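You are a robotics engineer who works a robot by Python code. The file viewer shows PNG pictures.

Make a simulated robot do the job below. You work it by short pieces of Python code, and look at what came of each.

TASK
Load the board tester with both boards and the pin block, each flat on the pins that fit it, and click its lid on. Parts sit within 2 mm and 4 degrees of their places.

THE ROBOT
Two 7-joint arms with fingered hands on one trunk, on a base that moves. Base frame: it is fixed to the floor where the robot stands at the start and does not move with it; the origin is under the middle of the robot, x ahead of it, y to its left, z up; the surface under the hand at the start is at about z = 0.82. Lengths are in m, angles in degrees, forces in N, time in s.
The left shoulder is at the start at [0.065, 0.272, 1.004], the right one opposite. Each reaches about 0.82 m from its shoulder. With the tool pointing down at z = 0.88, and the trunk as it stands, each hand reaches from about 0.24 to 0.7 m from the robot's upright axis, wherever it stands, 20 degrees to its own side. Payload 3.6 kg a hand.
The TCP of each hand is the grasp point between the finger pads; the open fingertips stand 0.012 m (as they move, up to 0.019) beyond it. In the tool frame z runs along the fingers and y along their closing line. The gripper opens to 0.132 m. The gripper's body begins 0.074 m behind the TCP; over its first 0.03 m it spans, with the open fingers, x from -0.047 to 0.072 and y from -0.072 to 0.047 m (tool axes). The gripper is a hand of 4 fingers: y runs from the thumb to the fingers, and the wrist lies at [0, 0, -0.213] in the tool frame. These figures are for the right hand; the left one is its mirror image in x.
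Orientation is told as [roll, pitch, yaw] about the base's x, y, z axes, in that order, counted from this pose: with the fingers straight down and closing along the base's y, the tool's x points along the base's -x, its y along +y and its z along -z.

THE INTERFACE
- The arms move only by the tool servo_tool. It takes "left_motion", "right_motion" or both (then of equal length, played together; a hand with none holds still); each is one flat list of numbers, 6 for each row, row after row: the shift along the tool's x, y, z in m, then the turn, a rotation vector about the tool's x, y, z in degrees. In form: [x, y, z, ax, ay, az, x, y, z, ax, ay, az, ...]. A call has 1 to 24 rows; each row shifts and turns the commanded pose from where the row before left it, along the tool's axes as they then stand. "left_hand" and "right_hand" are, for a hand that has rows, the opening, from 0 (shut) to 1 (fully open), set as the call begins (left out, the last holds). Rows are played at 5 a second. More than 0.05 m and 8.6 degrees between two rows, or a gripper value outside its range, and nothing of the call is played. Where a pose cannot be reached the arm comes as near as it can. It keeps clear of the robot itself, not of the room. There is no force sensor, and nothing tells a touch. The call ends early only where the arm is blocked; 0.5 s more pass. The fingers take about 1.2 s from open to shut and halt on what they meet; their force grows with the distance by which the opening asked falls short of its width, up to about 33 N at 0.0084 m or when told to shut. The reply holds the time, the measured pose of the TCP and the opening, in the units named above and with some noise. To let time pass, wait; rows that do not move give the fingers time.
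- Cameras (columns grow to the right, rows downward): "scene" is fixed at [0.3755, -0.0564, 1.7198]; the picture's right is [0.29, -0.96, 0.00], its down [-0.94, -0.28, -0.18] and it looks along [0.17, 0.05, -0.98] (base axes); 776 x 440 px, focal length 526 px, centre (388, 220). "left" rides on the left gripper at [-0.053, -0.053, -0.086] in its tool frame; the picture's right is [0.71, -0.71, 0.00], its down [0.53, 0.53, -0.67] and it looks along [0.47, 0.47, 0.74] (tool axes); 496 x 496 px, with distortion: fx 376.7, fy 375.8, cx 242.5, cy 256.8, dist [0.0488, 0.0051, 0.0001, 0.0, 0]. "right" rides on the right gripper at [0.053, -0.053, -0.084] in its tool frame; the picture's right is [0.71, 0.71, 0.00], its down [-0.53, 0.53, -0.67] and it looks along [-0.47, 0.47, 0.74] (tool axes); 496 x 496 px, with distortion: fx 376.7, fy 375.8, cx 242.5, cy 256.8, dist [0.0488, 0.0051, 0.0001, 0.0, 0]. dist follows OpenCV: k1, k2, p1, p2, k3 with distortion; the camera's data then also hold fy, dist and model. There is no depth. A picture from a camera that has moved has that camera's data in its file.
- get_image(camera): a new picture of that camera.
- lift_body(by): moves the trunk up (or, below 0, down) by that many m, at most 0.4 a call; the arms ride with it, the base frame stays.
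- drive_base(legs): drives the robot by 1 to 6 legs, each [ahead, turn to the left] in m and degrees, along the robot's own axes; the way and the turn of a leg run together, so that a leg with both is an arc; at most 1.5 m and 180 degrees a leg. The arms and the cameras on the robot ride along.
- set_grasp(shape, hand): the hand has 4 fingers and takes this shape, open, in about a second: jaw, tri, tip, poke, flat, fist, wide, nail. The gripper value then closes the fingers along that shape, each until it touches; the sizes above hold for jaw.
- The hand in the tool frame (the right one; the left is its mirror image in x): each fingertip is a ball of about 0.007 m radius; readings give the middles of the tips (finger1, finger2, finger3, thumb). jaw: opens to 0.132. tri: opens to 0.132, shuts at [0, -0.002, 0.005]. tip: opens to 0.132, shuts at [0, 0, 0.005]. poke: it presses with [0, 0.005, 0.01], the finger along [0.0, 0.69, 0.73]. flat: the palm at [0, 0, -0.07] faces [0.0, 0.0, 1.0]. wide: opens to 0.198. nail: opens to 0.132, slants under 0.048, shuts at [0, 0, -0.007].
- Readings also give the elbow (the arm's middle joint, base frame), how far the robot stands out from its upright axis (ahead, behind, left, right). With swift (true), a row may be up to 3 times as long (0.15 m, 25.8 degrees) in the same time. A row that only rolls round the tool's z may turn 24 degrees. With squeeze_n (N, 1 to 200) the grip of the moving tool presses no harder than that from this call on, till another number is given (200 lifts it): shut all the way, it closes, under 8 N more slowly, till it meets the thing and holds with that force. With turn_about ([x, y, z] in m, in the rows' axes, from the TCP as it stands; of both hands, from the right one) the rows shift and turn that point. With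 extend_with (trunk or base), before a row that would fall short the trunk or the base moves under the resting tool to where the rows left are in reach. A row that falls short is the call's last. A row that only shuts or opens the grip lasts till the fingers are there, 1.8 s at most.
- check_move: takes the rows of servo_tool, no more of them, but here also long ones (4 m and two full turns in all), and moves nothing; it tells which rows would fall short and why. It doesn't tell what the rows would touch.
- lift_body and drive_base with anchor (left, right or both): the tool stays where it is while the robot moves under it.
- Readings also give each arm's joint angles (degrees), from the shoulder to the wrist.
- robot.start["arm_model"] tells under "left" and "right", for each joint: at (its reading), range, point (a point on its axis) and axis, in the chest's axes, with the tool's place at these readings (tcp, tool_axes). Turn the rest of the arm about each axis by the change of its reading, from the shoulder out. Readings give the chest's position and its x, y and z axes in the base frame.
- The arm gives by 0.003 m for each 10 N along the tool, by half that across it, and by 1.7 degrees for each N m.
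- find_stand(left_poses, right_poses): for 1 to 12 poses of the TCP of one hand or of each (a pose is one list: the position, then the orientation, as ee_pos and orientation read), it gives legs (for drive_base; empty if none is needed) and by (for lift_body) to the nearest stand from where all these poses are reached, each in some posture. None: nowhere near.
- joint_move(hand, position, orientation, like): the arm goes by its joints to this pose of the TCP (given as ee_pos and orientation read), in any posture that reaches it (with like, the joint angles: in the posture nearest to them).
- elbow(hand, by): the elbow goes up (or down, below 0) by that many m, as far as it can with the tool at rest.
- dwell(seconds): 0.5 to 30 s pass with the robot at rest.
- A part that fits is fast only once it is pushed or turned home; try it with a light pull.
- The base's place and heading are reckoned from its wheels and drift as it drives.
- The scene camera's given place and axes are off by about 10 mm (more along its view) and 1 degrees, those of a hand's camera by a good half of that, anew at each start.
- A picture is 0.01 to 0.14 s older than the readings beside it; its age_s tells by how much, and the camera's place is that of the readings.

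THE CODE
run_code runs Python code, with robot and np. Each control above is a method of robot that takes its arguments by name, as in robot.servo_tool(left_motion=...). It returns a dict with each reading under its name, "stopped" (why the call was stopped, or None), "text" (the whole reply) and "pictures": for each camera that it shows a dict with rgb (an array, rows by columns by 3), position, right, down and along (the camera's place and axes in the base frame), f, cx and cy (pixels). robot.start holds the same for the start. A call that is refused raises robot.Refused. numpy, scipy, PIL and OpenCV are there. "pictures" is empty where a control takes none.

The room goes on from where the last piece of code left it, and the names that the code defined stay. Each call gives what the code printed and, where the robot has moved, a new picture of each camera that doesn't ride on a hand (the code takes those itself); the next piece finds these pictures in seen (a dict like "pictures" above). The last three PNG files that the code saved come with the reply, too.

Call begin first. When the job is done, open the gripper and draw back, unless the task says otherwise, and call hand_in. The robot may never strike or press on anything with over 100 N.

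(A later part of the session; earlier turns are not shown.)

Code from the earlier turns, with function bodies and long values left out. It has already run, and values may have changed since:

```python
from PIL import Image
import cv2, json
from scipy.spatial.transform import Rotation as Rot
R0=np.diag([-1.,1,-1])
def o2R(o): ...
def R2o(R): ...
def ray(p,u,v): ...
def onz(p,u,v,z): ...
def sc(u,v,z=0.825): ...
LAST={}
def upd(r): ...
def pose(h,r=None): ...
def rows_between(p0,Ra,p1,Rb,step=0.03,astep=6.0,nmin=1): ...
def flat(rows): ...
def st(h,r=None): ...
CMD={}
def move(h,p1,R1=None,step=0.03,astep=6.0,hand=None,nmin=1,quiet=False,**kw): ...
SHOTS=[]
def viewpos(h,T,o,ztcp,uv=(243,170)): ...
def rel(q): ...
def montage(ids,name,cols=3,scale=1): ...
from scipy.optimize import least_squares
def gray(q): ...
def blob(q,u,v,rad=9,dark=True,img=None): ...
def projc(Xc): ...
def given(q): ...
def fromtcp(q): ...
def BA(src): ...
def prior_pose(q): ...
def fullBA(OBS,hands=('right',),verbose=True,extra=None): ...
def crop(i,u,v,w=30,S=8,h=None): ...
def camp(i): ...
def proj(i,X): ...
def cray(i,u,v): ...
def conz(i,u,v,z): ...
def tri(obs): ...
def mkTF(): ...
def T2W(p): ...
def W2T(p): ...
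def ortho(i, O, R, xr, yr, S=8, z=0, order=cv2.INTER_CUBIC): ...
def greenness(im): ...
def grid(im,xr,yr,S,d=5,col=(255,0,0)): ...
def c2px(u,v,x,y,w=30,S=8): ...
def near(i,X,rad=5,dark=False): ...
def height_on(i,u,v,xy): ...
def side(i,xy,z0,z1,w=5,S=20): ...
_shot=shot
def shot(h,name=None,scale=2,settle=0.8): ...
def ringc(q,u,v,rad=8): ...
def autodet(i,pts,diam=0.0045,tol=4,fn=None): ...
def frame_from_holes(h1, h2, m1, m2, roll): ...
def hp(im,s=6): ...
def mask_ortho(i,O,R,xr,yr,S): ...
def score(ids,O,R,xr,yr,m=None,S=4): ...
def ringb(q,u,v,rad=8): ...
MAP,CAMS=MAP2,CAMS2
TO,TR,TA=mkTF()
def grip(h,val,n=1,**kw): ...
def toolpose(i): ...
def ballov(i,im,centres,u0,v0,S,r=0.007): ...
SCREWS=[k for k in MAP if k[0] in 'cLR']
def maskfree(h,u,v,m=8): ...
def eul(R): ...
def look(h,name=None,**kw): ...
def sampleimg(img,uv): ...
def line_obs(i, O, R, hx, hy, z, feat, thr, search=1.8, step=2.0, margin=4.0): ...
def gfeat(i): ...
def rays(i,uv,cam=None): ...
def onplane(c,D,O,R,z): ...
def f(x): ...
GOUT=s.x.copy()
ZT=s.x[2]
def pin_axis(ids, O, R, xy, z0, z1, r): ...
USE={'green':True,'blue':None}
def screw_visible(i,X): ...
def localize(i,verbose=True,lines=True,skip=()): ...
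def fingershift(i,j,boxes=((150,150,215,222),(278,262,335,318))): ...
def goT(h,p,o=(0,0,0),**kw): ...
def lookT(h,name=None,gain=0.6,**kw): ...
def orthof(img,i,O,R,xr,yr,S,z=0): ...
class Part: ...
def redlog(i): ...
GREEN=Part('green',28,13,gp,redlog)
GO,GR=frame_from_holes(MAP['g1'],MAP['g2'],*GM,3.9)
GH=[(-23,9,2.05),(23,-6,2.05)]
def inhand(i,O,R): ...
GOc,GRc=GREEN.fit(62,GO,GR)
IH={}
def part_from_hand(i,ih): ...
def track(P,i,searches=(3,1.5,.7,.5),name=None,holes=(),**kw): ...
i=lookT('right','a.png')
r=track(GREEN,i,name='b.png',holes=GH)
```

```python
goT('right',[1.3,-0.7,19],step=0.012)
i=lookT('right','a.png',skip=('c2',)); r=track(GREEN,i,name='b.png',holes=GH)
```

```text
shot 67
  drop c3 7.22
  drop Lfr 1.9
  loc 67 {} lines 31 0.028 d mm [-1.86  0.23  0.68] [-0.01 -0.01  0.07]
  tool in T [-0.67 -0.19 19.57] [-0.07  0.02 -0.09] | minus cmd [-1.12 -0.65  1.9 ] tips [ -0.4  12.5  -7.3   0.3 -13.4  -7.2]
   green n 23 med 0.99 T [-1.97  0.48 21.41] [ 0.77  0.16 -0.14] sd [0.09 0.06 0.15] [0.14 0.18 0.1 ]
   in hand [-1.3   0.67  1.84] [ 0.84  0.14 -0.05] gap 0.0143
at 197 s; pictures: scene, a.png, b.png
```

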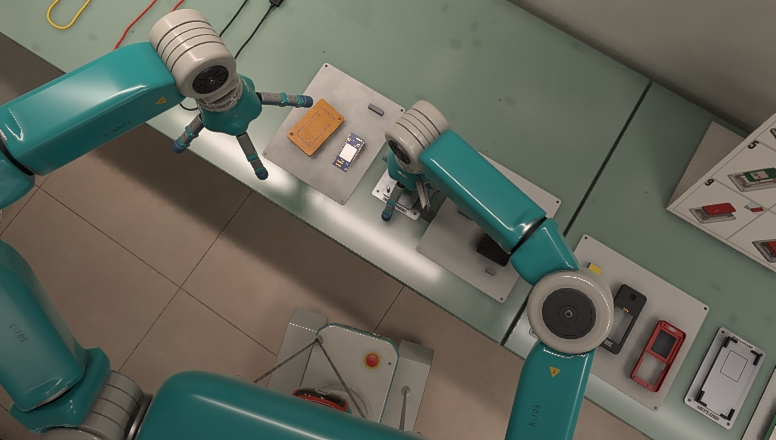

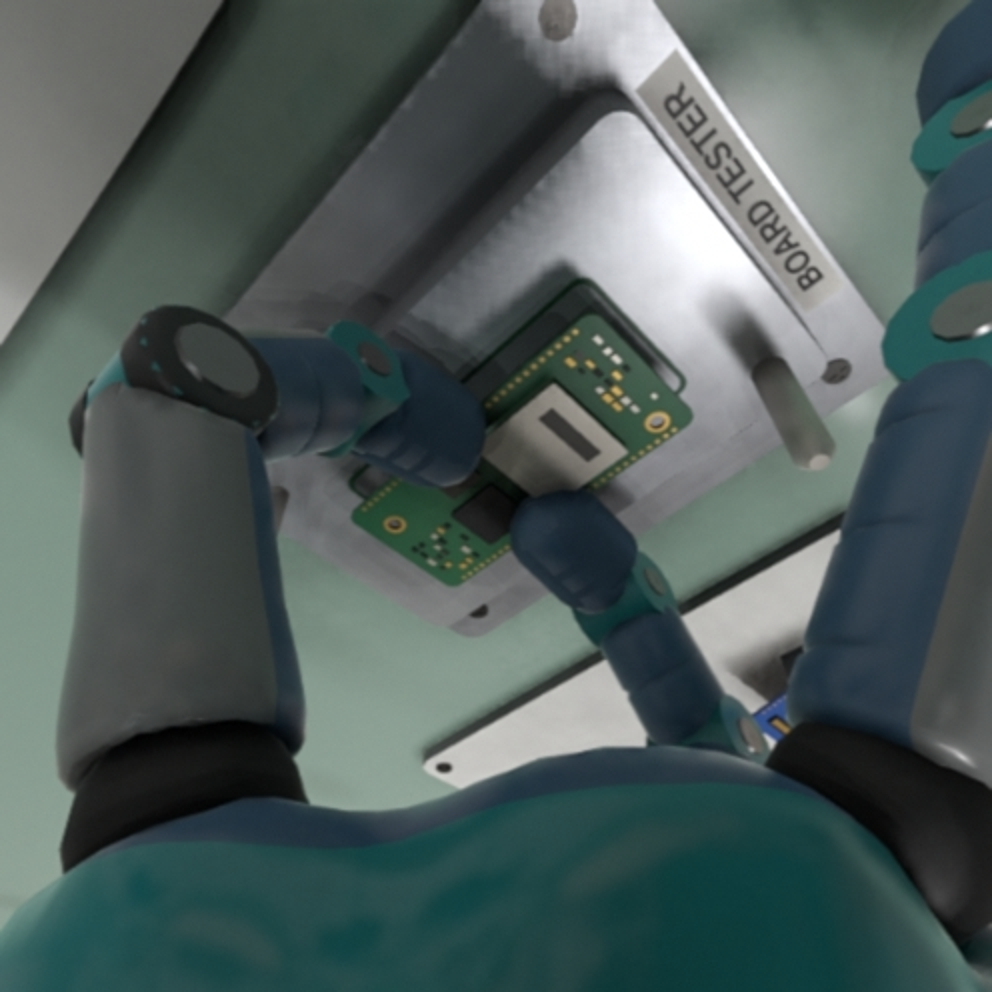

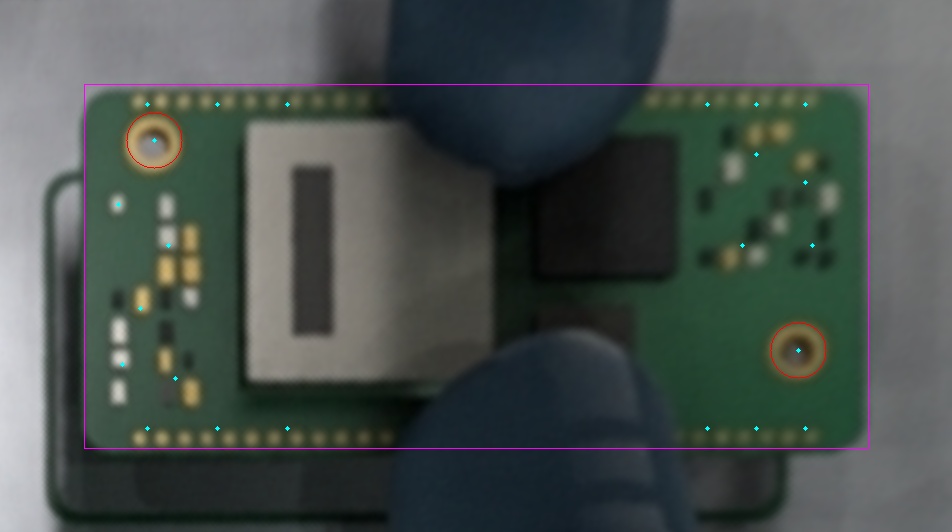

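```python
goT('left',[0,200,110],(0,0,135))
goT('left',[0,160,55],(0,0,135))
ql=shot('left','a.png'); qr=shot('right'); print(LAST['right_finger_gap'])
xr,yr=(-60,-25),(-48,48)
Image.fromarray(np.hstack([grid(ortho(j,TO,TR,xr,yr,10,0),xr,yr,10) for j in (52,5,35,qr['id'])])).save('b.png')
```

```text
shot 68
shot 69
0.0143
at 201 s; pictures: scene, a.png, b.png
```

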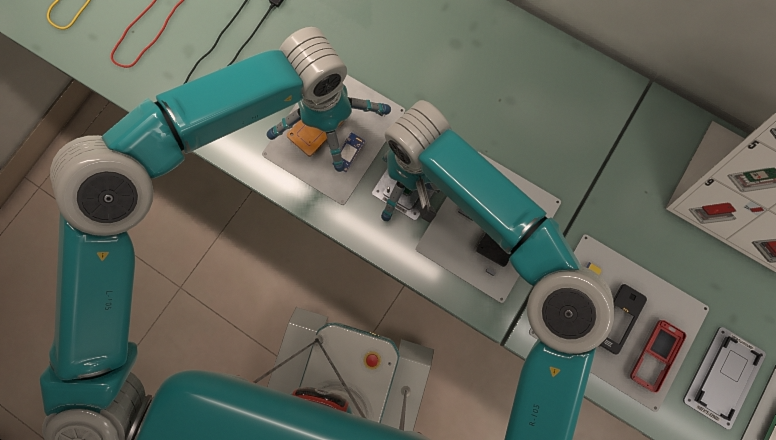

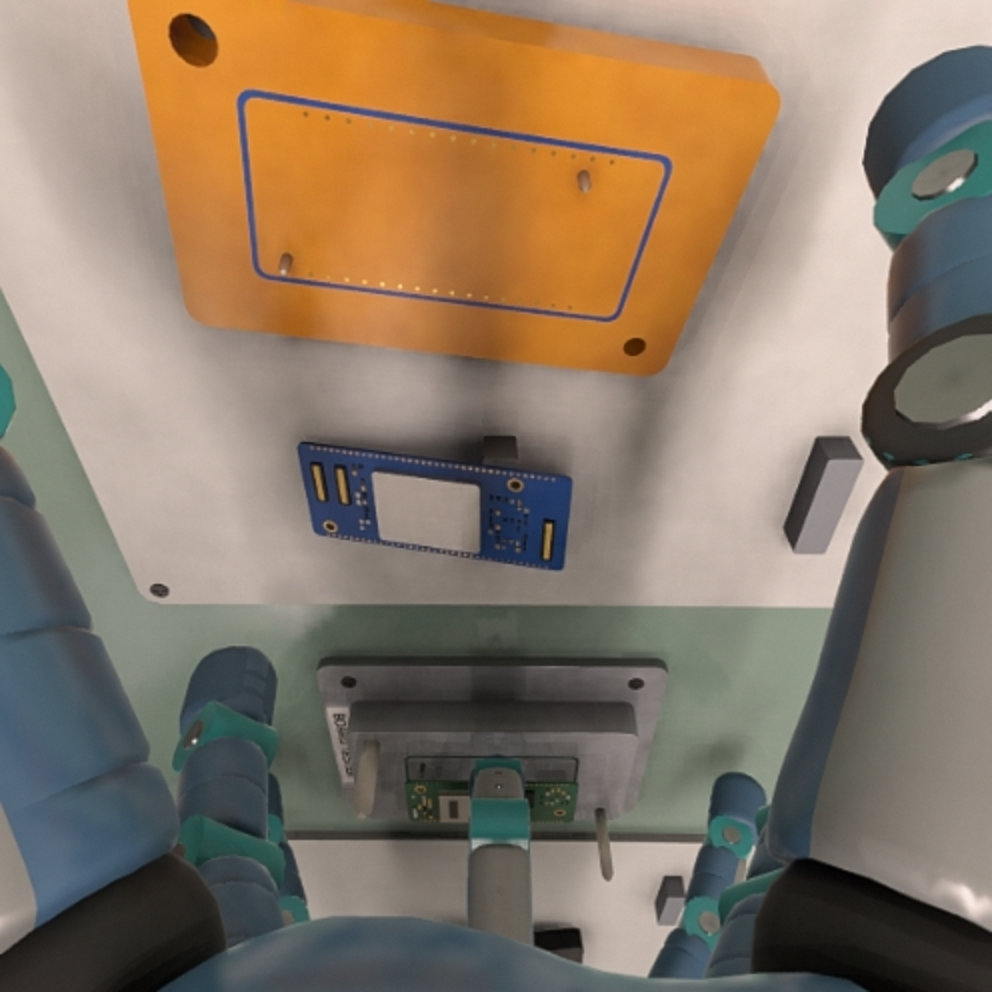

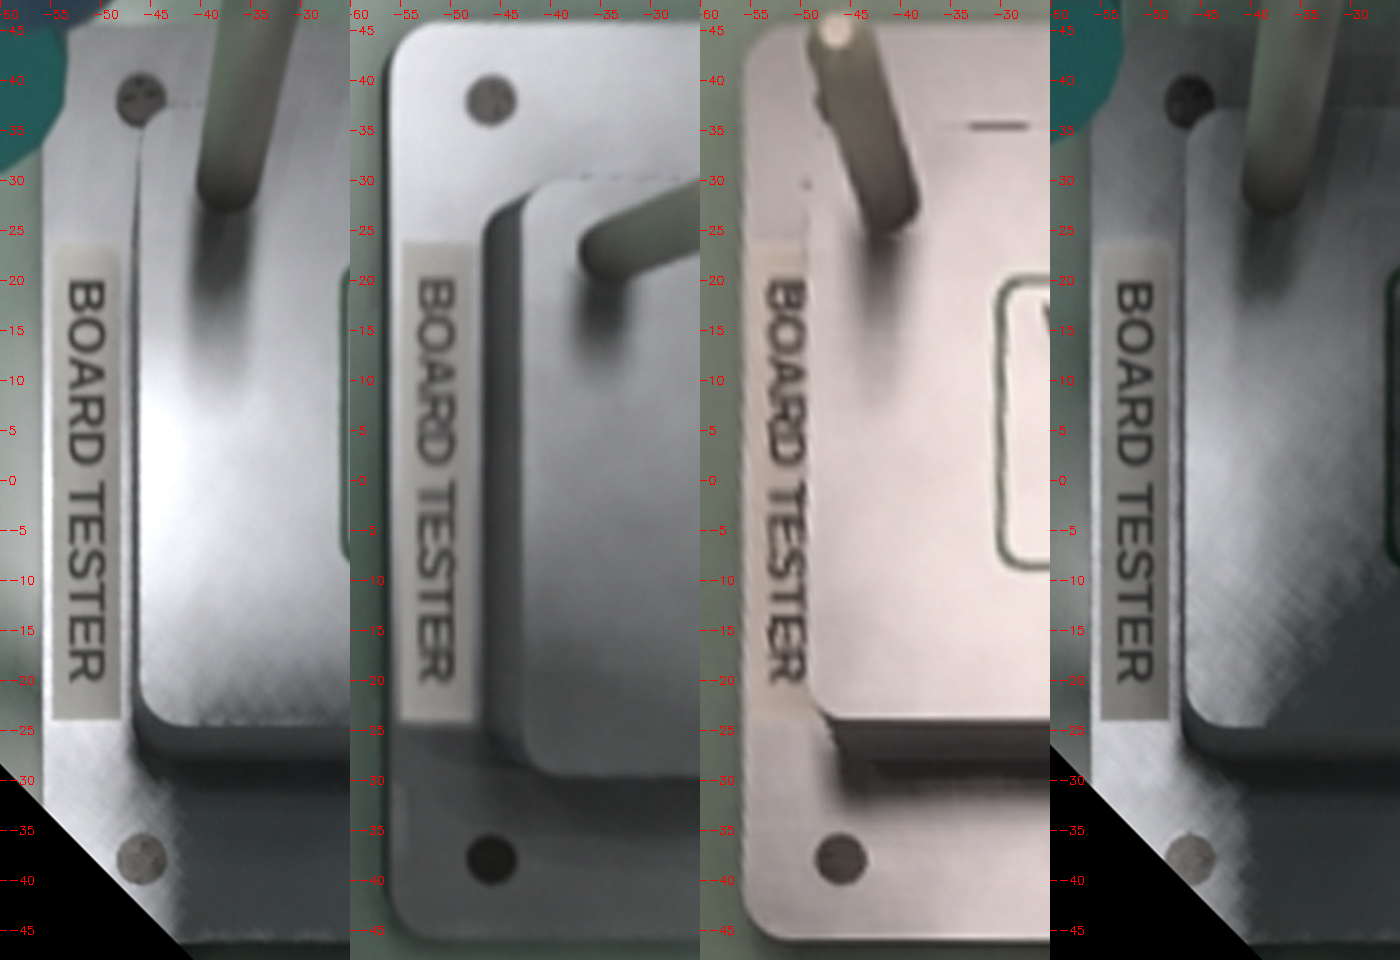

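```python
def graylog(i): return np.log(gray(SHOTS[i])+15)
LAB=Part('label',56,26,[(-51.5,y,2.6,3.2) for y in (-18,-12,-6,0,6,12,18)],graylog)
best=[]
for z in np.arange(-0.6,0.7,0.15):
    V=np.array([hp(ortho(j,TO,TR,(-54,-49),(-21,21),8,z),10) for j in (1,4,5,6,7,36,52,47)]); best.append((V.mean(0).var().round(3),z.round(2)))
print(best); ZL=max(best)[1]; LABO=T2W([0,0,ZL])
LAB.learn([1,47,49,51,52,53,54],LABO,TR)
EXTRA={}   # name -> (world point, diameter, dark)
def occluded(i,X,occ):
    c=camp(i)[0]
    for O,R,hx,hy,z0,z1 in occ:
        cl=R.T@(c-O)*1000; xl=R.T@(X-O)*1000
        for z in np.linspace(z0,z1,4):
            if z<=xl[2]: continue
            p=xl+(cl-xl)*(z-xl[2])/(cl[2]-xl[2])
            if abs(p[0])<hx and abs(p[1])<hy: return True
    return False
def localize(i,verbose=True,lines=True,skip=(),held=None,label=True):
    q=SHOTS[i]; CAMS.pop(i,None); c0,R0_=camp(i); x=np.zeros(6); dropped=set(skip)
    for it in range(4):
        occ=held(i) if held else []
        pts={k:MAP[k] for k in SCREWS if k not in dropped and screw_visible(i,MAP[k]) and not occluded(i,MAP[k],occ)}
        tol=[7,3,1.5,1.0][it]
        ob=[(o[1],MAP[o[1]],o[2:],0.12) for o in autodet(i,pts,0.0046,tol=tol)]
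        for k,(X,dia,dark) in EXTRA.items():
            if k in dropped or occluded(i,X,occ): continue
            ob+=[(k,X,o[2:],0.2) for o in autodet(i,{k:X},dia,tol=tol,fn=lambda q,u,v,r:blob(q,u,v,r,dark))]
        if label and np.linalg.norm(W2T(c0)[:2])<300:
            ob+=[('t%d'%o[0][1],LABO+TR@np.r_[o[0],0]/1000,o[1],0.12) for o in LAB.match(i,LABO,TR,2.5 if it<2 else 0.7,0.85)]
        L=[]
        if lines and (it>0 or len(ob)<3):
            se=1.8 if it==0 else 0.6
            if USE['green']: fr=(TO,TR,GOUT[0],GOUT[1],ZT); L=line_obs(i,*fr,gfeat(i),0.15,search=se)
            elif USE['blue']: fr=USE['blue']; L=line_obs(i,*fr,bfeat(i),0.15,search=se)
            L=[o for o in L if not occluded(i,fr[0]+fr[1]@o[0]/1000,occ)]
        if len(L)<8: L=[]
        if L: LP=np.array([o[0] for o in L]); LN=np.array([o[1] for o in L]); LU=np.array([o[2] for o in L])
        if not ob and not L: print('no marks'); return None
        P=np.array([o[1] for o in ob]).reshape(-1,3); uv=np.array([o[2] for o in ob]).reshape(-1,2); sg=np.array([o[3] for o in ob]).reshape(-1,1)
        def f(x):
            R=Rot.from_rotvec(x[3:]).as_matrix()@R0_; c=c0+x[:3]
            r=[((projc((P-c)@R)-uv)/sg).ravel() if len(P) else [],x[:3]/0.0006,x[3:]/np.radians(0.06)]
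            if L:
                _,D=rays(i,LU,(c,R)); r.append(((onplane(c,D,fr[0],fr[1],fr[4])-LP)*LN).sum(1)/0.1)
            return np.concatenate(r)
        x=least_squares(f,x,x_scale=0.001,loss='soft_l1',f_scale=1).x
        s=least_squares(f,x,x_scale=0.001,loss='cauchy',f_scale=2.5); x=s.x
        CAMS[i]=(c0+x[:3],Rot.from_rotvec(x[3:]).as_matrix()@R0_)
    e=np.hypot(*(s.fun[:2*len(P)].reshape(-1,2)*sg).T); sd=np.sqrt(np.diag(np.linalg.inv(s.jac.T@s.jac)))
    if verbose: print('  loc',i,' '.join('%s:%.2f'%(o[0],k) for o,k in zip(ob,e)),'| lines',len(L),(np.median(abs(s.fun[2*len(P)+6:]))*0.1).round(3) if L else '','d',(x[:3]*1000).round(2),np.degrees(x[3:]).round(2),'sd',(sd[:3]*1000).round(2))
    return CAMS[i]
pt=[]
for j in (0,1,4,5,12,36,47,48,52): 
    b=near(j,T2W([-38.95,20.87,35.5]),6)
    if b: pt.append((j,b[0],b[1]))
X,e=tri(pt); print(W2T(X),e)
EXTRA['top1']=(X,0.0029,False); EXTRA['k1']=(MAP['k1'],0.0065,True); EXTRA['k2']=(MAP['k2'],0.0045,True)
def heldbox(P,j=None,t=2):
    def fn(i):
        O,R=part_from_hand(i if j is None else j,IH[P.name]); return [(O,R,P.hx+1.2,P.hy+1.2,-t,0)]
    return fn
for j in (52,66): localize(j); print(W2T(toolpose(j)[0]).round(2))
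for j in (67,69): localize(j,held=heldbox(GREEN),skip=('c2',)); print(W2T(toolpose(j)[0]).round(2))
localize(68,held=heldbox(GREEN,69),skip=('k1',))
r=track(GREEN,69); r2=GREEN.fit([68,69],*r); print({k:len(v) for k,v in GREEN.last.items()}); a,b=inhand(69,*r2); print(a.round(2),eul(b).round(2))
Image.fromarray(np.vstack([GREEN.show(68,*r2,None,GH),GREEN.show(69,*r2,None,GH)])).save('a.png')
```

```text
[(np.float64(0.887), np.float64(-0.6)), (np.float64(0.911), np.float64(-0.45)), (np.float64(0.926), np.float64(-0.3)), (np.float64(0.931), np.float64(-0.15)), (np.float64(0.927), np.float64(0.0)), (np.float64(0.913), np.float64(0.15)), (np.float64(0.89), np.float64(0.3)), (np.float64(0.859), np.float64(0.45)), (np.float64(0.823), np.float64(0.6))]
[-38.95081028  20.88843761  35.80427591] [array([-0.05,  0.15]), array([ 0.03, -0.02]), array([0.02, 0.12]), array([-0.24,  0.11]), array([0.1 , 0.19]), array([ 0.01, -0.08]), array([-0.21, -0.08]), array([-0.01, -0.08]), array([ 0.3, -0.3])]
  loc 52 Lfr:0.06 top1:0.50 t-18:0.02 t-12:0.01 t-6:0.01 t0:0.02 t6:0.02 t12:0.02 t18:0.04 | lines 81 0.008 d [0.2  0.13 0.89] [-0.01 -0.    0.01] sd [0.06 0.09 0.06]
[-0.64  0.77 14.92]
  loc 66 Lfr:0.17 c2:0.57 top1:0.10 t-18:0.03 t-12:0.04 t-6:0.04 t0:0.03 t6:0.05 t12:0.05 t18:0.04 | lines 45 0.011 d [ 0.02  0.51 -0.62] [ 0.   -0.03  0.02] sd [0.1  0.13 0.13]
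[ 1.03 -0.62 58.18]
  loc 67 Lfr:0.03 c3:0.37 top1:0.28 t-18:0.09 t-12:0.08 t-6:0.04 t0:0.02 t6:0.03 t12:0.04 t18:0.06 | lines 12 0.056 d [ 0.06  0.03 -0.11] [ 0.03 -0.06  0.  ] sd [0.07 0.1  0.12]
[ 1.37  0.14 18.86]
  loc 69 Lfr:0.07 c3:0.38 t-18:0.07 t-12:0.08 t-6:0.04 t0:0.01 t6:0.02 t12:0.06 t18:0.06 | lines 11 0.04 d [ 0.07 -0.02 -0.16] [ 0.06 -0.05 -0.  ] sd [0.09 0.11 0.16]
[ 1.38  0.13 18.83]
  loc 68 Lnr:0.23 c1:0.38 c4:0.06 top1:0.34 k2:0.41 | lines 29 0.045 d [-1.34  0.31  0.25] [-0.01 -0.17  0.11] sd [0.35 0.13 0.23]
   green n 23 med 0.85 T [ 0.1   0.84 20.58] [ 0.8  -0.02 -0.26] sd [0.09 0.06 0.14] [0.15 0.18 0.09]
   in hand [-1.28  0.7   1.76] [ 0.8  -0.02 -0.09] gap 0.0143
   green n 33 med 1.03 T [-0.07  0.59 21.03] [ 0.62  0.09 -0.21] sd [0.02 0.02 0.02] [0.12 0.04 0.04]
{np.int64(68): 10, np.int64(69): 23}
[-1.45  0.46  2.2 ] [ 0.62  0.08 -0.05]
at 201 s; pictures: a.png
```

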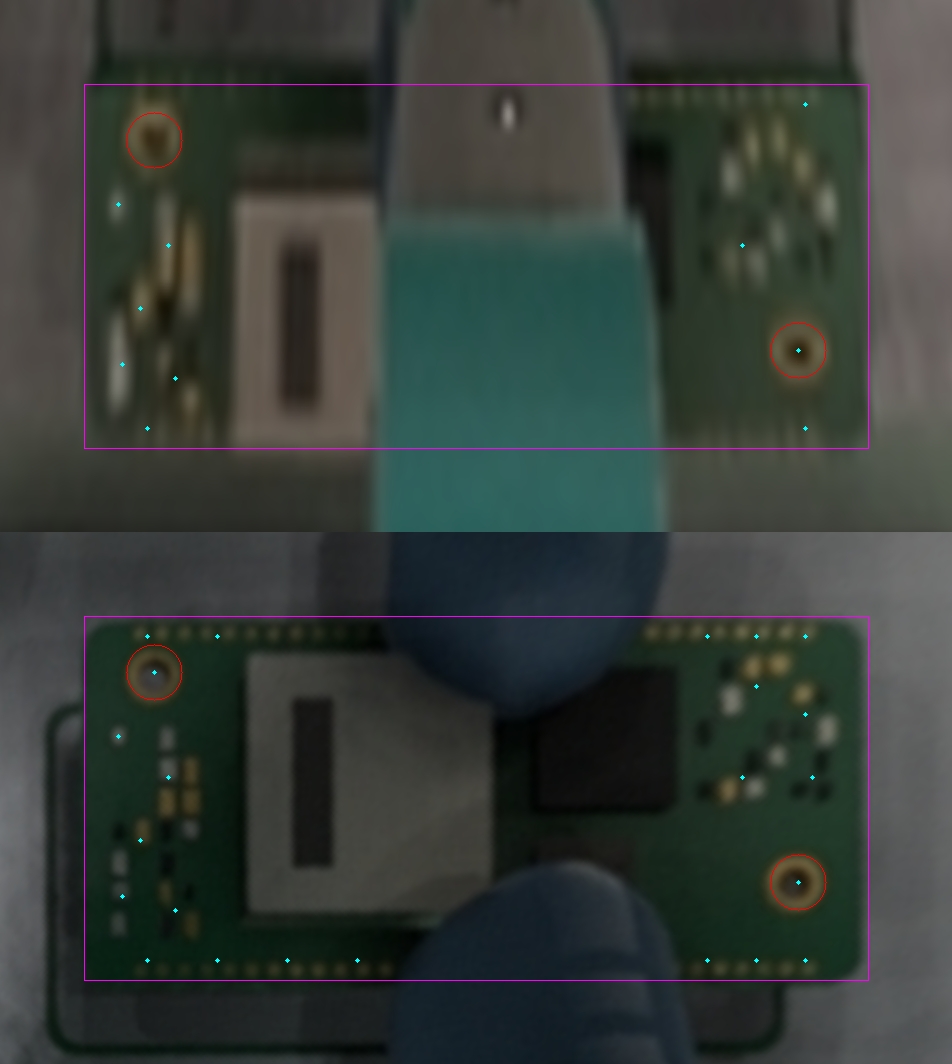

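```python
IHG=(np.array([-1.37,0.58,1.98]),Rot.from_euler('xyz',[0.7,0.03,-0.07],degrees=True).as_matrix()); IH['green']=IHG
def meas(h,P,verbose=False,settle=0.5,**kw):
    q=_shot.__wrapped__(h) if hasattr(_shot,'__wrapped__') else shot(h,settle=settle); i=q['id']
    localize(i,verbose=verbose,held=heldbox(P) if P else None,**kw); return i
def rel_move(h,d,rot=(0,0,0),n=1,**kw):
    p,R=CMD[h]; return move(h,p+TR@np.array(d,float)/1000,TR@Rot.from_rotvec(np.radians(rot)).as_matrix()@TR.T@R,nmin=n,quiet=True,**kw)
prev=W2T(toolpose(69)[0])
for d,n in [((0,0,0.1),1),((0,0,0.1),1),((0,-0.1,0),1),((0,-0.3,0),1),((0,0,0.3),1),((0,0,0.5),1),((0,0,0.5),5),((0,0,-0.5),5),((0,0,1.0),10),((0,0,-1.0),10)]:
    rel_move('right',d,n=n); i=meas('right',GREEN,skip=('c2',)); p=W2T(toolpose(i)[0]); print(d,n,'moved',(p-prev).round(2),'err',(p-prev-d).round(2),'off',(p-W2T(CMD['right'][0])).round(2),LAST['right_finger_gap']); prev=p
    if p[2]<17.5: break
```

```text
shot 70
(0, 0, 0.1) 1 moved [ 0.    0.04 -0.06] err [ 0.    0.04 -0.16] off [ 1.14 -0.55  0.99] 0.0143
shot 71
(0, 0, 0.1) 1 moved [0.31 0.15 0.92] err [0.31 0.15 0.82] off [ 1.45 -0.4   1.81] 0.0143
shot 72
(0, -0.1, 0) 1 moved [ 0.05 -0.04 -0.06] err [ 0.05  0.06 -0.06] off [ 1.5  -0.34  1.75] 0.0143
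shot 73
(0, -0.3, 0) 1 moved [-0.87 -0.78  0.54] err [-0.87 -0.48  0.54] off [ 0.63 -0.82  2.29] 0.0143
shot 74
(0, 0, 0.3) 1 moved [ 0.   -0.03 -0.13] err [ 0.   -0.03 -0.43] off [ 0.63 -0.85  1.86] 0.0143
shot 75
(0, 0, 0.5) 1 moved [-0.02  0.01  0.02] err [-0.02  0.01 -0.48] off [ 0.61 -0.84  1.38] 0.0143
shot 76
(0, 0, 0.5) 5 moved [0.79 0.25 1.49] err [0.79 0.25 0.99] off [ 1.4  -0.6   2.37] 0.0143
shot 77
(0, 0, -0.5) 5 moved [ 0.03 -0.33 -0.57] err [ 0.03 -0.33 -0.07] off [ 1.43 -0.92  2.3 ] 0.0143
shot 78
(0, 0, 1.0) 10 moved [-0.23 -0.2   2.01] err [-0.23 -0.2   1.01] off [ 1.2  -1.12  3.31] 0.0143
shot 79
(0, 0, -1.0) 10 moved [-0.48 -0.5  -1.57] err [-0.48 -0.5  -0.57] off [ 0.72 -1.63  2.74] 0.0143
at 214 s; pictures: scene
```

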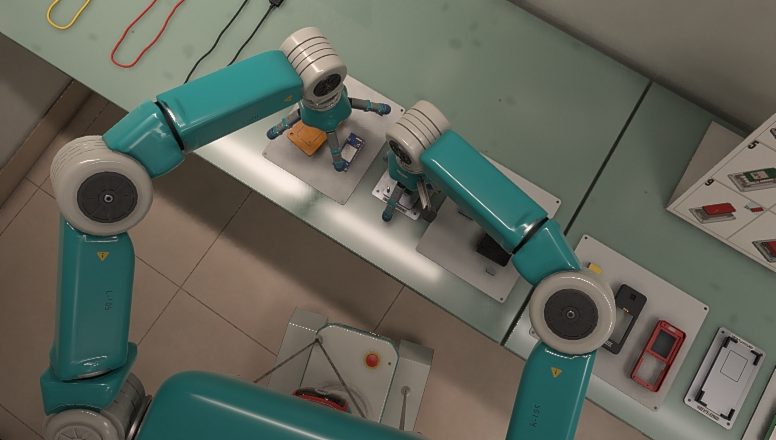

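```python
for j in list(range(47,58))+[67]+list(range(69,80)):
    q=SHOTS[j]; p,R=toolpose(j)
    print(j,'cmd',W2T(q['cmd'][0]).round(2),'act',W2T(p).round(2),eul(TR.T@R@R0.T).round(2),'read',W2T(q['tcp']).round(1),q['J'])
print(LAST['chest position'],LAST['chest axes'],LAST['trunk travel left (down, up)'])
```

```text
47 cmd [ 0.  0. 22.] act [ 1.49 -2.03 24.87] [-0.03  0.04 -0.14] read [ 2.3 -3.2 24.7] [115.1, 28.0, -92.9, 68.3, 114.3, -82.0, -14.6]
48 cmd [-1.5  2.  17. ] act [ 0.38  0.99 20.15] [-0.07  0.03 -0.13] read [-0.1  1.7 20. ] [114.7, 27.4, -92.9, 68.0, 114.0, -81.6, -14.3]
49 cmd [-1.5  2.  15. ] act [ 0.39  0.66 18.61] [-0.05  0.02 -0.14] read [ 1.1  1.6 18.8] [114.6, 27.4, -93.0, 68.2, 113.9, -81.5, -14.2]
50 cmd [-1.5  2.  14. ] act [ 0.67  1.39 16.45] [-0.06  0.03 -0.13] read [ 0.5  1.9 15.9] [114.4, 27.2, -93.0, 68.0, 113.8, -81.3, -14.3]
51 cmd [-1.5  2.  13. ] act [-0.16  0.53 15.91] [-0.05  0.03 -0.14] read [ 0.2  0.9 15.5] [114.3, 27.4, -93.0, 68.5, 113.7, -81.2, -14.0]
52 cmd [-1.5  2.  12. ] act [-0.64  0.77 14.92] [-0.05  0.01 -0.14] read [-0.5  0.5 13.4] [114.3, 27.4, -93.0, 68.6, 113.6, -81.1, -13.9]
53 cmd [-1.5  2.  11. ] act [-1.21  1.07 13.89] [-0.05  0.05 -0.12] read [-1.1  1.6 12.9] [114.2, 27.3, -93.0, 68.7, 113.5, -81.0, -13.8]
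54 cmd [-1.5  2.  10. ] act [-0.62  0.91 12.25] [-0.03  0.03 -0.12] read [-1.7  0.7 13.2] [114.0, 27.3, -93.0, 68.6, 113.4, -80.9, -13.8]
55 cmd [-1.5  2.   9. ] act [ 0.19  1.1  12.  ] [-0.07  0.01 -0.12] read [-0.1  0.5 12.5] [114.0, 27.2, -93.0, 68.3, 113.4, -81.0, -14.0]
56 cmd [-1.5  2.   8. ] act [-0.38  1.61 11.9 ] [-0.09  0.   -0.12] read [-0.8  2.5 12.9] [114.0, 27.1, -93.0, 68.4, 113.4, -80.9, -13.9]
57 cmd [-1.5  2.   7. ] act [-1.02  1.23 11.69] [-0.02 -0.02 -0.11] read [-1.9  1.6 12.1] [113.9, 27.3, -93.0, 68.7, 113.3, -80.8, -13.7]
67 cmd [ 0.24  0.72 17.68] act [ 1.37  0.14 18.86] [-0.02 -0.01 -0.16] read [ 0.6  0.  18.6] [114.9, 27.5, -93.1, 68.0, 114.2, -81.6, -14.5]
69 cmd [ 0.24  0.72 17.68] act [ 1.38  0.13 18.83] [ 0.    0.   -0.16] read [ 0.6  0.  18.6] [114.9, 27.6, -93.1, 68.1, 114.2, -81.5, -14.5]
70 cmd [ 0.24  0.72 17.78] act [ 1.38  0.17 18.77] [ 0.02 -0.01 -0.17] read [ 0.6  0.  18.6] [114.9, 27.6, -93.1, 68.1, 114.2, -81.5, -14.5]
71 cmd [ 0.24  0.72 17.88] act [ 1.69  0.32 19.69] [-0.03  0.07 -0.13] read [ 1.6  0.1 19.3] [114.9, 27.5, -93.1, 67.9, 114.2, -81.7, -14.5]
72 cmd [ 0.24  0.62 17.88] act [ 1.74  0.28 19.63] [-0.02  0.07 -0.13] read [ 1.6  0.1 19.3] [114.9, 27.5, -93.1, 67.9, 114.2, -81.7, -14.5]
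73 cmd [ 0.24  0.32 17.88] act [ 0.87 -0.5  20.16] [-0.04  0.04 -0.13] read [-0.  -1.2 19.8] [115.0, 27.7, -93.0, 68.3, 114.2, -81.6, -14.3]
74 cmd [ 0.24  0.32 18.18] act [ 0.87 -0.53 20.04] [-0.03  0.06 -0.13] read [-0.1 -1.2 19.7] [115.0, 27.7, -93.0, 68.3, 114.2, -81.6, -14.3]
75 cmd [ 0.24  0.32 18.68] act [ 0.85 -0.52 20.06] [-0.04  0.06 -0.13] read [-0.1 -1.2 19.7] [115.0, 27.7, -93.0, 68.3, 114.2, -81.6, -14.3]
76 cmd [ 0.24  0.32 19.18] act [ 1.64 -0.27 21.55] [-0.06  0.04 -0.13] read [ 1.9  0.8 20.8] [115.0, 27.7, -93.0, 68.0, 114.3, -81.9, -14.6]
77 cmd [ 0.24  0.32 18.68] act [ 1.67 -0.6  20.98] [-0.04  0.06 -0.13] read [ 1.3 -1.6 21.2] [115.0, 27.7, -93.0, 68.1, 114.2, -81.8, -14.5]
78 cmd [ 0.24  0.32 19.68] act [ 1.44 -0.8  22.99] [-0.05  0.03 -0.14] read [ 1.9 -0.9 22.4] [115.1, 27.8, -92.8, 68.1, 114.2, -82.0, -14.5]
79 cmd [ 0.24  0.32 18.68] act [ 0.96 -1.3  21.42] [ 0.    0.07 -0.14] read [ 0.4 -1.5 21.3] [115.0, 27.9, -92.8, 68.5, 114.1, -81.9, -14.3]
[0.1089, 0.0004, 0.973] [[0.9904, -0.0007, -0.1383], [0.0007, 1.0, 0.0], [0.1383, -0.0001, 0.9904]] [-0.25, 0.426]
at 214 s; pictures: none, as the robot has not moved
```

```python
def partT(P,i):
    O,R=part_from_hand(i,IH[P.name]); return W2T(O),eul(TR.T@R)
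def report(P,i,ih0):
    keep=IH[P.name]; r=P.fit(i,*part_from_hand(i,keep),(1.5,.7,.5),verbose=False)
    a,b=inhand(i,*r); return a-ih0[0],eul(b@ih0[1].T)
IHG1=(np.array([-1.28,0.70,1.78]),Rot.from_euler('xyz',[0.8,0.0,-0.09],degrees=True).as_matrix())  # single-view reference
def align(h,P,target,ih1,tol=0.3,ztol=0.7,n=10,gain=0.7,i=None,**kw):
    for k in range(n):
        if i is None: i=meas(h,P,**kw)
        p,e=partT(P,i); d,dr=report(P,i,ih1); err=np.array(target)-p
        print('  part',p.round(2),e.round(2),'slip',d.round(2),dr.round(2),'gap',SHOTS[i]['gap'])
        if np.hypot(*err[:2])<tol and abs(err[2])<ztol and abs(e[2])<0.2: return i
        rel_move(h,err*np.where(abs(err)>1.5,1,gain),-e*(abs(e)>0.12)); i=None
    return meas(h,P,**kw)
i=align('right',GREEN,(0,0,19.2),IHG1,i=79,skip=('c2',))
```

```text
part [-0.4  -0.72 23.4 ] [ 0.7   0.1  -0.21] slip [ 0.01 -0.   -0.02] [ 0.   -0.01 -0.01] gap 0.0143
shot 80
  part [ 0.33 -0.51 18.72] [0.01 0.21 0.27] slip [ 0.   -0.01 -0.02] [ 0.01 -0.02 -0.03] gap 0.0143
shot 81
  part [ 0.54  0.78 18.94] [-0.08 -0.15 -0.07] slip [ 0.02  0.01 -0.07] [-0.02 -0.05  0.  ] gap 0.0143
shot 82
  part [ 0.03  1.19 18.42] [-0.1  -0.13 -0.09] slip [ 0.02  0.01 -0.06] [-0.02 -0.05  0.01] gap 0.0143
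shot 83
  part [-0.97 -0.06 19.42] [-0.16 -0.11 -0.08] slip [-0.02 -0.02 -0.01] [-0.07 -0.03  0.  ] gap 0.0143
shot 84
  part [-0.96 -0.06 19.32] [-0.16 -0.11 -0.08] slip [-0.03 -0.03  0.01] [-0.05  0.01  0.02] gap 0.0143
shot 85
  part [ 0.31 -0.62 19.69] [ 0.23  0.22 -0.1 ] slip [-0.03 -0.03  0.02] [-0.01  0.03  0.01] gap 0.0143
shot 86
  part [ 1.31 -0.49 19.23] [-0.35  0.03 -0.11] slip [-0.01 -0.02  0.  ] [0.04 0.02 0.01] gap 0.0143
shot 87
  part [ 0.94  0.99 18.64] [ 0.5  -0.1  -0.06] slip [-0.   -0.   -0.04] [-0.01 -0.02 -0.01] gap 0.0143
shot 88
  part [-0.21 -0.03 19.7 ] [-0.23  0.13 -0.13] slip [-0.03 -0.04  0.02] [-0.02  0.04  0.04] gap 0.0143
at 225 s; pictures: scene
```

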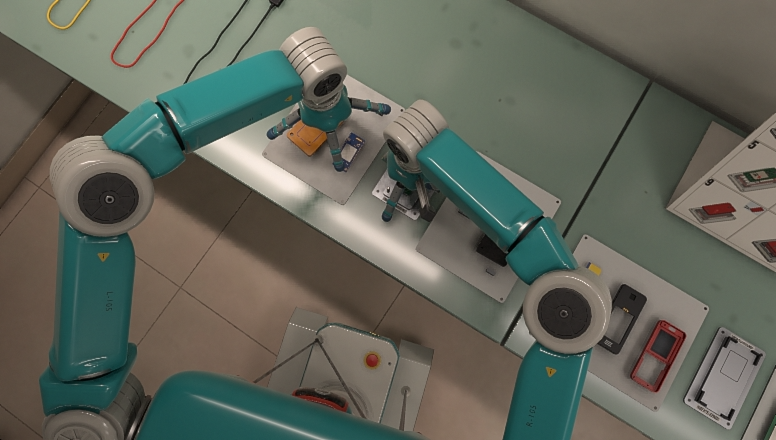

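```python
offs=np.array([W2T(toolpose(j)[0])-W2T(SHOTS[j]['cmd'][0]) for j in list(range(47,55))+[67,71,73,76,77,78,79,80,81,82,83,85,86,87,88]])
print(offs.round(2)[-9:],offs.mean(0).round(2),offs.std(0).round(2),[np.corrcoef(offs[:-1,k],offs[1:,k])[0,1].round(2) for k in range(3)])
def body(dz):
    r=upd(robot.lift_body(by=dz/1000)); 
    for h in list(CMD): CMD[h]=(CMD[h][0]+[0,0,dz/1000],CMD[h][1])
    if r['stopped']: print('STOPPED',r['stopped'])
    return r
for dz in (4,-4,2,-2):
    r=body(dz); i=meas('right',GREEN,skip=('c2',)); p,e=partT(GREEN,i); print(dz,p.round(2),e.round(2),r['chest position'],r['time'],LAST['right_finger_gap'])
    if p[2]<18.6: break
```

```text
[[ 0.72 -1.63  2.74]
 [ 1.17 -1.93  2.26]
 [ 1.63 -1.01  2.16]
 [ 1.49 -0.05  1.46]
 [ 0.51 -0.47  1.91]
 [ 0.43 -1.1   2.41]
 [ 1.66 -1.42  2.31]
 [ 2.2  -0.25  1.73]
 [ 1.71 -0.61  2.4 ]] [ 1.28 -0.98  2.42] [0.53 0.5  0.57] [np.float64(0.44), np.float64(0.26), np.float64(0.5)]
shot 89
4 [-0.06  0.45 22.85] [-0.22  0.1  -0.12] [0.1085, 0.0008, 0.9785] 225.9 0.0143
shot 90
-4 [-0.22  0.34 18.66] [-0.23  0.1  -0.14] [0.1095, -0.0006, 0.9724] 227.3 0.0143
shot 91
2 [-0.62  0.43 21.04] [-0.24  0.13 -0.09] [0.1093, -0.0005, 0.9729] 228.6 0.0143
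shot 92
-2 [-0.27  0.58 19.16] [-0.16  0.11 -0.12] [0.1088, 0.0001, 0.9719] 229.9 0.0145
at 230 s; pictures: scene
```

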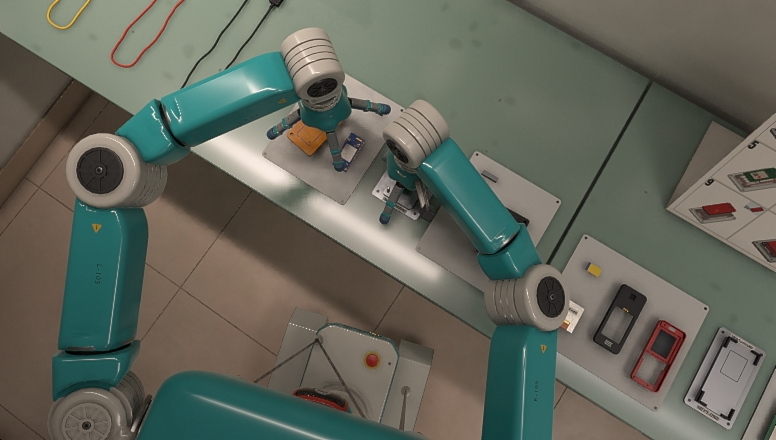

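```python
print(LAST['right_elbow'],LAST['left_elbow'],LAST['right_joint angles'],LAST['left_joint angles'])
def align(h,P,target,ih1,tol=0.3,zr=(-0.7,0.7),n=14,gain=0.6,i=None,**kw):
    for k in range(n):
        if i is None: i=meas(h,P,**kw)
        p,e=partT(P,i); d,dr=report(P,i,ih1); err=np.array(target)-p
        print('  part',p.round(2),e.round(2),'slip',d.round(2),dr.round(2),'gap',SHOTS[i]['gap'])
        if np.hypot(*err[:2])<tol and zr[0]<-err[2]<zr[1] and abs(e[2])<0.25 and max(abs(e[:2]))<0.45: return i
        if k==n-1: print('NOT ALIGNED'); return None
        rel_move(h,err*np.where(abs(err)>1.5,1,gain),-e*(abs(e)>[0.45,0.45,0.25])); i=None
i=align('right',GREEN,(0,0,19.3),IHG1,i=92,skip=('c2',))
```

```text
[0.4583, -0.2404, 0.9481] [0.4516, 0.3346, 1.0594] [88.6, 14.8, -40.9, 66.5, 65.9, -115.3, -14.7] [105.1, 38.5, -75.3, 66.7, -79.0, 95.8, 80.8]
  part [-0.27  0.58 19.16] [-0.16  0.11 -0.12] slip [-0.23  0.29 -0.08] [ 0.68 -0.26  0.05] gap 0.0145
shot 93
  part [-0.75 -0.59 19.04] [-0.21  0.14 -0.11] slip [-0.25  0.28 -0.03] [ 0.82 -0.21  0.06] gap 0.0145
shot 94
  part [-0.6   0.45 19.68] [-0.19  0.09 -0.12] slip [-0.22  0.31 -0.09] [ 0.73 -0.3   0.01] gap 0.0145
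shot 95
  part [-0.72  0.37 19.65] [-0.15  0.12 -0.08] slip [-0.22  0.3  -0.09] [ 0.69 -0.25  0.03] gap 0.0144
shot 96
  part [-0.09 -0.88 19.08] [-0.23  0.13 -0.1 ] slip [-0.24  0.3  -0.07] [ 0.74 -0.21  0.04] gap 0.0144
shot 97
  part [ 0.61 -0.56 19.58] [-0.19  0.11 -0.12] slip [-0.22  0.32 -0.13] [ 0.71 -0.23  0.07] gap 0.0144
shot 98
  part [ 1.01  0.42 19.05] [-0.2   0.13 -0.11] slip [-0.23  0.3  -0.11] [ 0.69 -0.31  0.02] gap 0.0144
shot 99
  part [ 0.31  0.04 19.95] [-0.25  0.13 -0.12] slip [-0.26  0.28 -0.06] [ 0.65 -0.14  0.1 ] gap 0.0144
shot 100
  part [ 0.33 -0.2  19.48] [-0.25  0.13 -0.11] slip [-0.21  0.33 -0.15] [ 0.68 -0.3   0.01] gap 0.0144
shot 101
  part [ 0.44 -0.31 19.42] [-0.26  0.12 -0.13] slip [-0.25  0.31 -0.11] [ 0.63 -0.26  0.04] gap 0.0144
shot 102
  part [-0.1   0.21 18.88] [-0.19  0.11 -0.12] slip [-0.25  0.3  -0.09] [ 0.7  -0.24  0.07] gap 0.0144
at 242 s; pictures: scene
```

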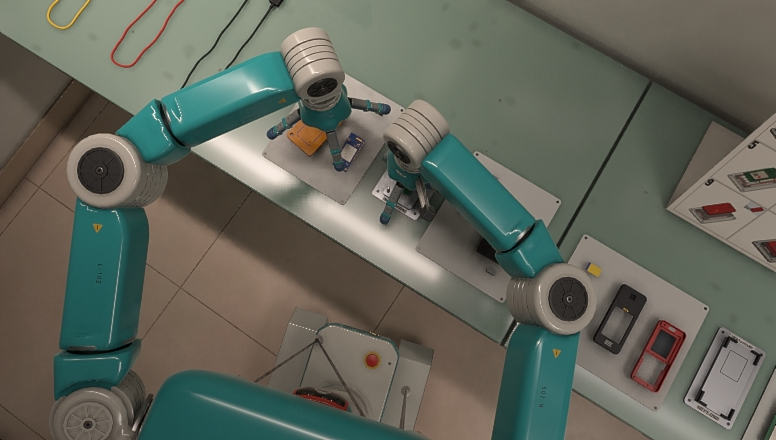

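```python
sv=[inhand(j,*GREEN.fit(j,*part_from_hand(j,IH['green']),verbose=False)) for j in range(96,103)]
IHG1=(np.mean([a for a,b in sv],0),Rot.from_matrix([b for a,b in sv]).mean().as_matrix()); print(IHG1[0],eul(IHG1[1]))
IH['green']=IHG1
ql=shot('left'); jl=ql['id']; localize(jl,held=heldbox(GREEN,102),skip=('k1','top1')); localize(102,held=heldbox(GREEN),skip=('c2',))
r2=GREEN.fit([jl,102],*part_from_hand(102,IHG1)); a,b=inhand(102,*r2); print(a.round(2),eul(b).round(2))
Image.fromarray(np.vstack([GREEN.show(jl,*r2,None,GH),GREEN.show(102,*r2,None,GH)])).save('a.png')
def marks(i,pts,u,v,w,S,h=None):
    im=crop(i,u,v,w,S,h).copy(); h=h or w
    for X in pts:
        p=(proj(i,X)[0]-(u-w,v-h))*S; cv2.drawMarker(im,(int(round(p[0])),int(round(p[1]))),(255,0,0),cv2.MARKER_CROSS,7,1)
    return im
u,v=proj(jl,T2W([0,0,14]))[0]
Image.fromarray(marks(jl,[T2W([-23,9,z]) for z in(11.76,16.4)]+[T2W([23,-6,z]) for z in(11.76,16.4)]+[r2[0]+r2[1]@np.array([x,y,0])/1000 for x,y,_ in GH],u,v,70,10,40)).save('b.png')
```

```text
[-1.51753343  1.00568856  1.67974226] [ 1.48497381 -0.23913189 -0.04055036]
shot 103
  loc 103 Lnr:0.38 c1:0.10 k2:0.25 | lines 18 0.061 d [-0.02 -0.54  0.86] [ 0.08 -0.18  0.08] sd [0.24 0.15 0.36]
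  loc 102 Lfr:0.09 c3:0.75 t-18:0.06 t-12:0.08 t-6:0.05 t0:0.04 t6:0.03 t12:0.04 t18:0.05 | lines 13 0.013 d [-0.22  0.18 -0.1 ] [ 0.05 -0.01 -0.02] sd [0.08 0.1  0.17]
   green n 36 med 1.02 T [-0.36  0.5  18.82] [ 0.53 -0.13 -0.07] sd [0.02 0.02 0.02] [0.16 0.07 0.05]
[-1.63  0.87  1.92] [ 1.42 -0.21 -0.02]
at 243 s; pictures: scene, a.png, b.png
```

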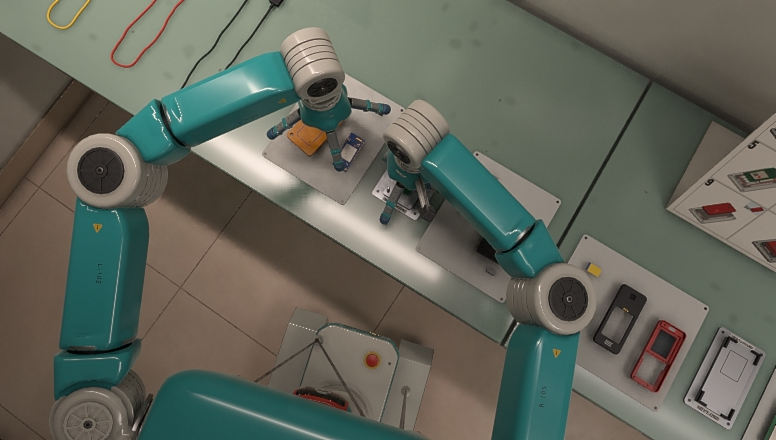

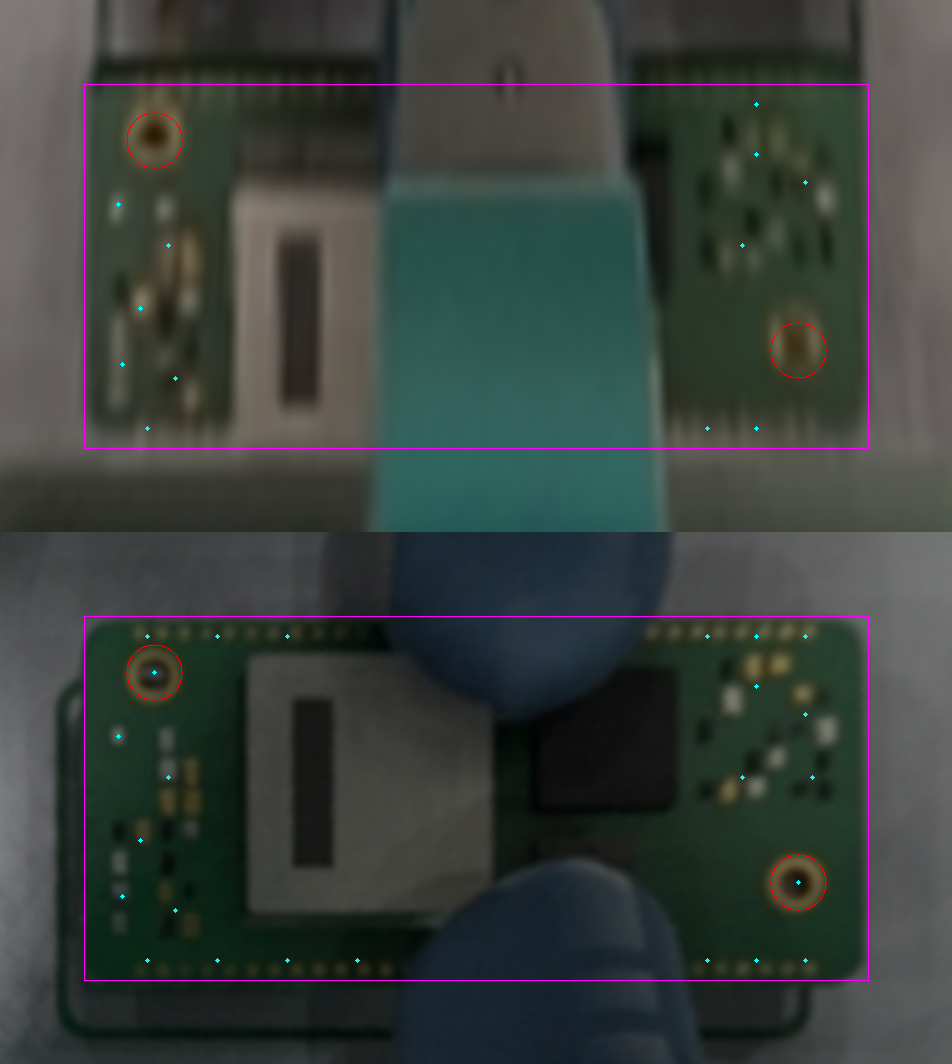

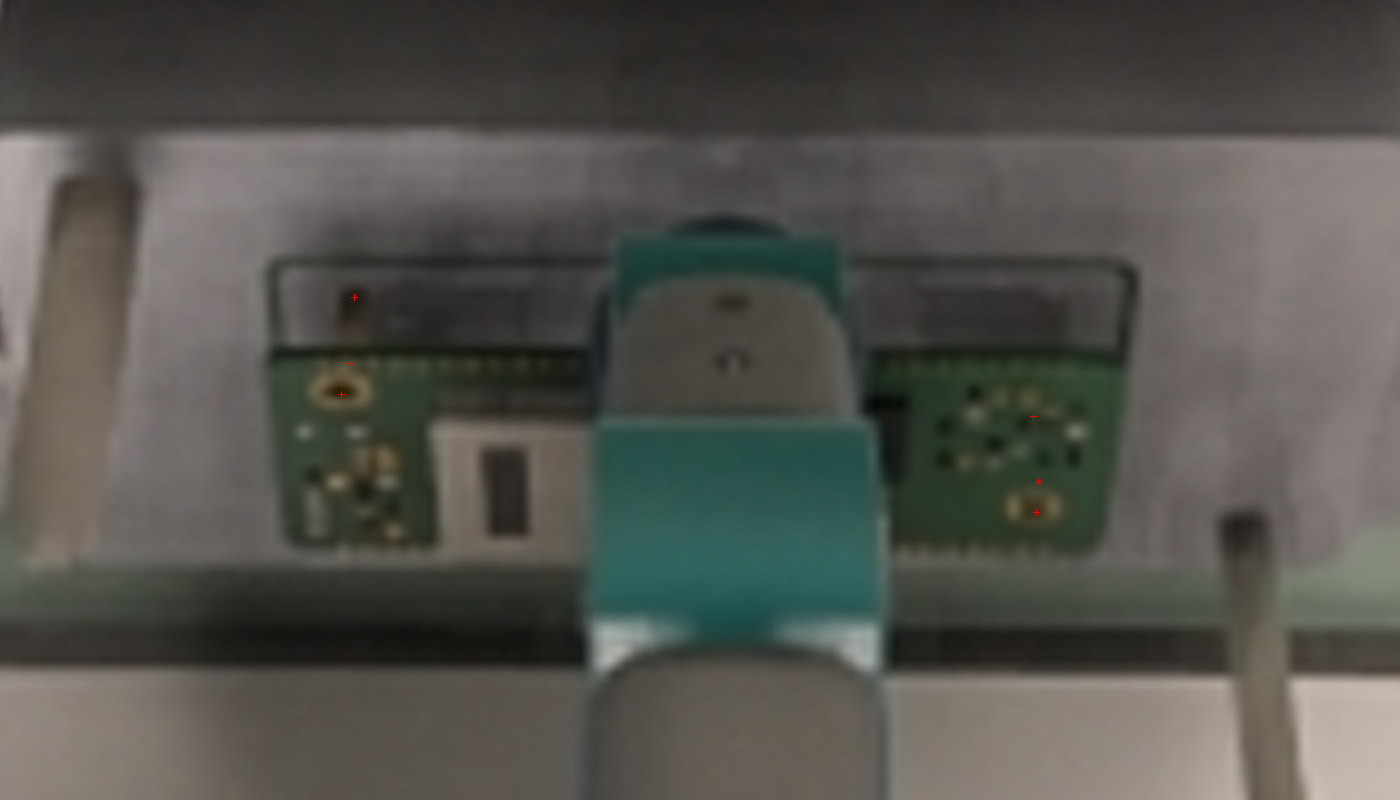

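```python
IH['green']=(np.array([-1.55,0.97,1.75]),IHG1[1])
i=align('right',GREEN,(0,0,19.2),IHG1,i=102,tol=0.27,skip=('c2',))
if i is not None:
    r=body(-4.0); i=meas('right',GREEN,True,skip=('c2',)); p,e=partT(GREEN,i); print(p.round(2),e.round(2),report(GREEN,i,IHG1),LAST['right_finger_gap'])
    GREEN.show(i,*part_from_hand(i,IH['green']),'a.png',GH)
    ql=shot('left'); u,v=proj(ql['id'],T2W([0,0,14]))[0]; Image.fromarray(crop(ql['id'],u,v,70,10,40)).save('b.png')
```

```text
part [-0.28  0.6  18.64] [ 0.59 -0.16 -0.08] slip [-0.01  0.    0.  ] [ 0.   -0.01  0.  ] gap 0.0144
shot 104
  part [-0.33  0.26 19.24] [ 0.1  -0.32 -0.04] slip [-0.02 -0.02  0.02] [ 0.04 -0.01  0.01] gap 0.0144
shot 105
  part [-0.72  0.81 19.59] [ 0.11 -0.33 -0.05] slip [-0.03 -0.02  0.04] [0.01 0.02 0.01] gap 0.0144
shot 106
  part [-0.24 -0.25 18.93] [ 0.11 -0.33 -0.05] slip [-0.06 -0.05  0.1 ] [-0.01  0.13  0.05] gap 0.0144
shot 107
  part [-0.18 -0.3  18.98] [ 0.12 -0.33 -0.06] slip [-0.06 -0.05  0.11] [0.03 0.12 0.04] gap 0.0144
shot 108
  part [-0.21 -0.28 18.97] [ 0.12 -0.33 -0.06] slip [-0.02 -0.01  0.04] [ 0.06  0.03 -0.  ] gap 0.0144
shot 109
  part [-0.21 -0.27 18.97] [ 0.11 -0.33 -0.06] slip [-0.04 -0.04  0.09] [0.05 0.1  0.03] gap 0.0144
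shot 110
  part [ 0.08  0.83 19.43] [ 0.11 -0.33 -0.07] slip [-0.02 -0.01  0.01] [-0.04  0.02  0.01] gap 0.0144
shot 111
  part [ 0.06  0.86 19.26] [ 0.18 -0.36 -0.1 ] slip [-0.    0.02 -0.02] [ 0.03 -0.01 -0.02] gap 0.0144
shot 112
  part [-0.24 -0.8  18.8 ] [ 0.14 -0.34 -0.05] slip [-0.02 -0.01  0.04] [0.02 0.05 0.01] gap 0.0144
shot 113
  part [ 0.08  0.23 19.35] [ 0.09 -0.35 -0.07] slip [-0.03 -0.02  0.03] [-0.06  0.11  0.07] gap 0.0144
shot 114
  loc 114 t-18:0.02 t-12:0.04 t-6:0.02 t0:0.01 t6:0.01 t12:0.05 t18:0.04 | lines 16 0.015 d [0.05 0.06 0.38] [ 0.02  0.01 -0.  ] sd [0.12 0.11 0.18]
[-0.23  0.14 15.25] [ 0.11 -0.36 -0.09] (array([-0.0783873 , -0.33289654,  0.03183539]), array([-0.31436093,  0.0281858 , -0.04416673])) 0.0137
shot 115
at 254 s; pictures: scene, a.png, b.png
```

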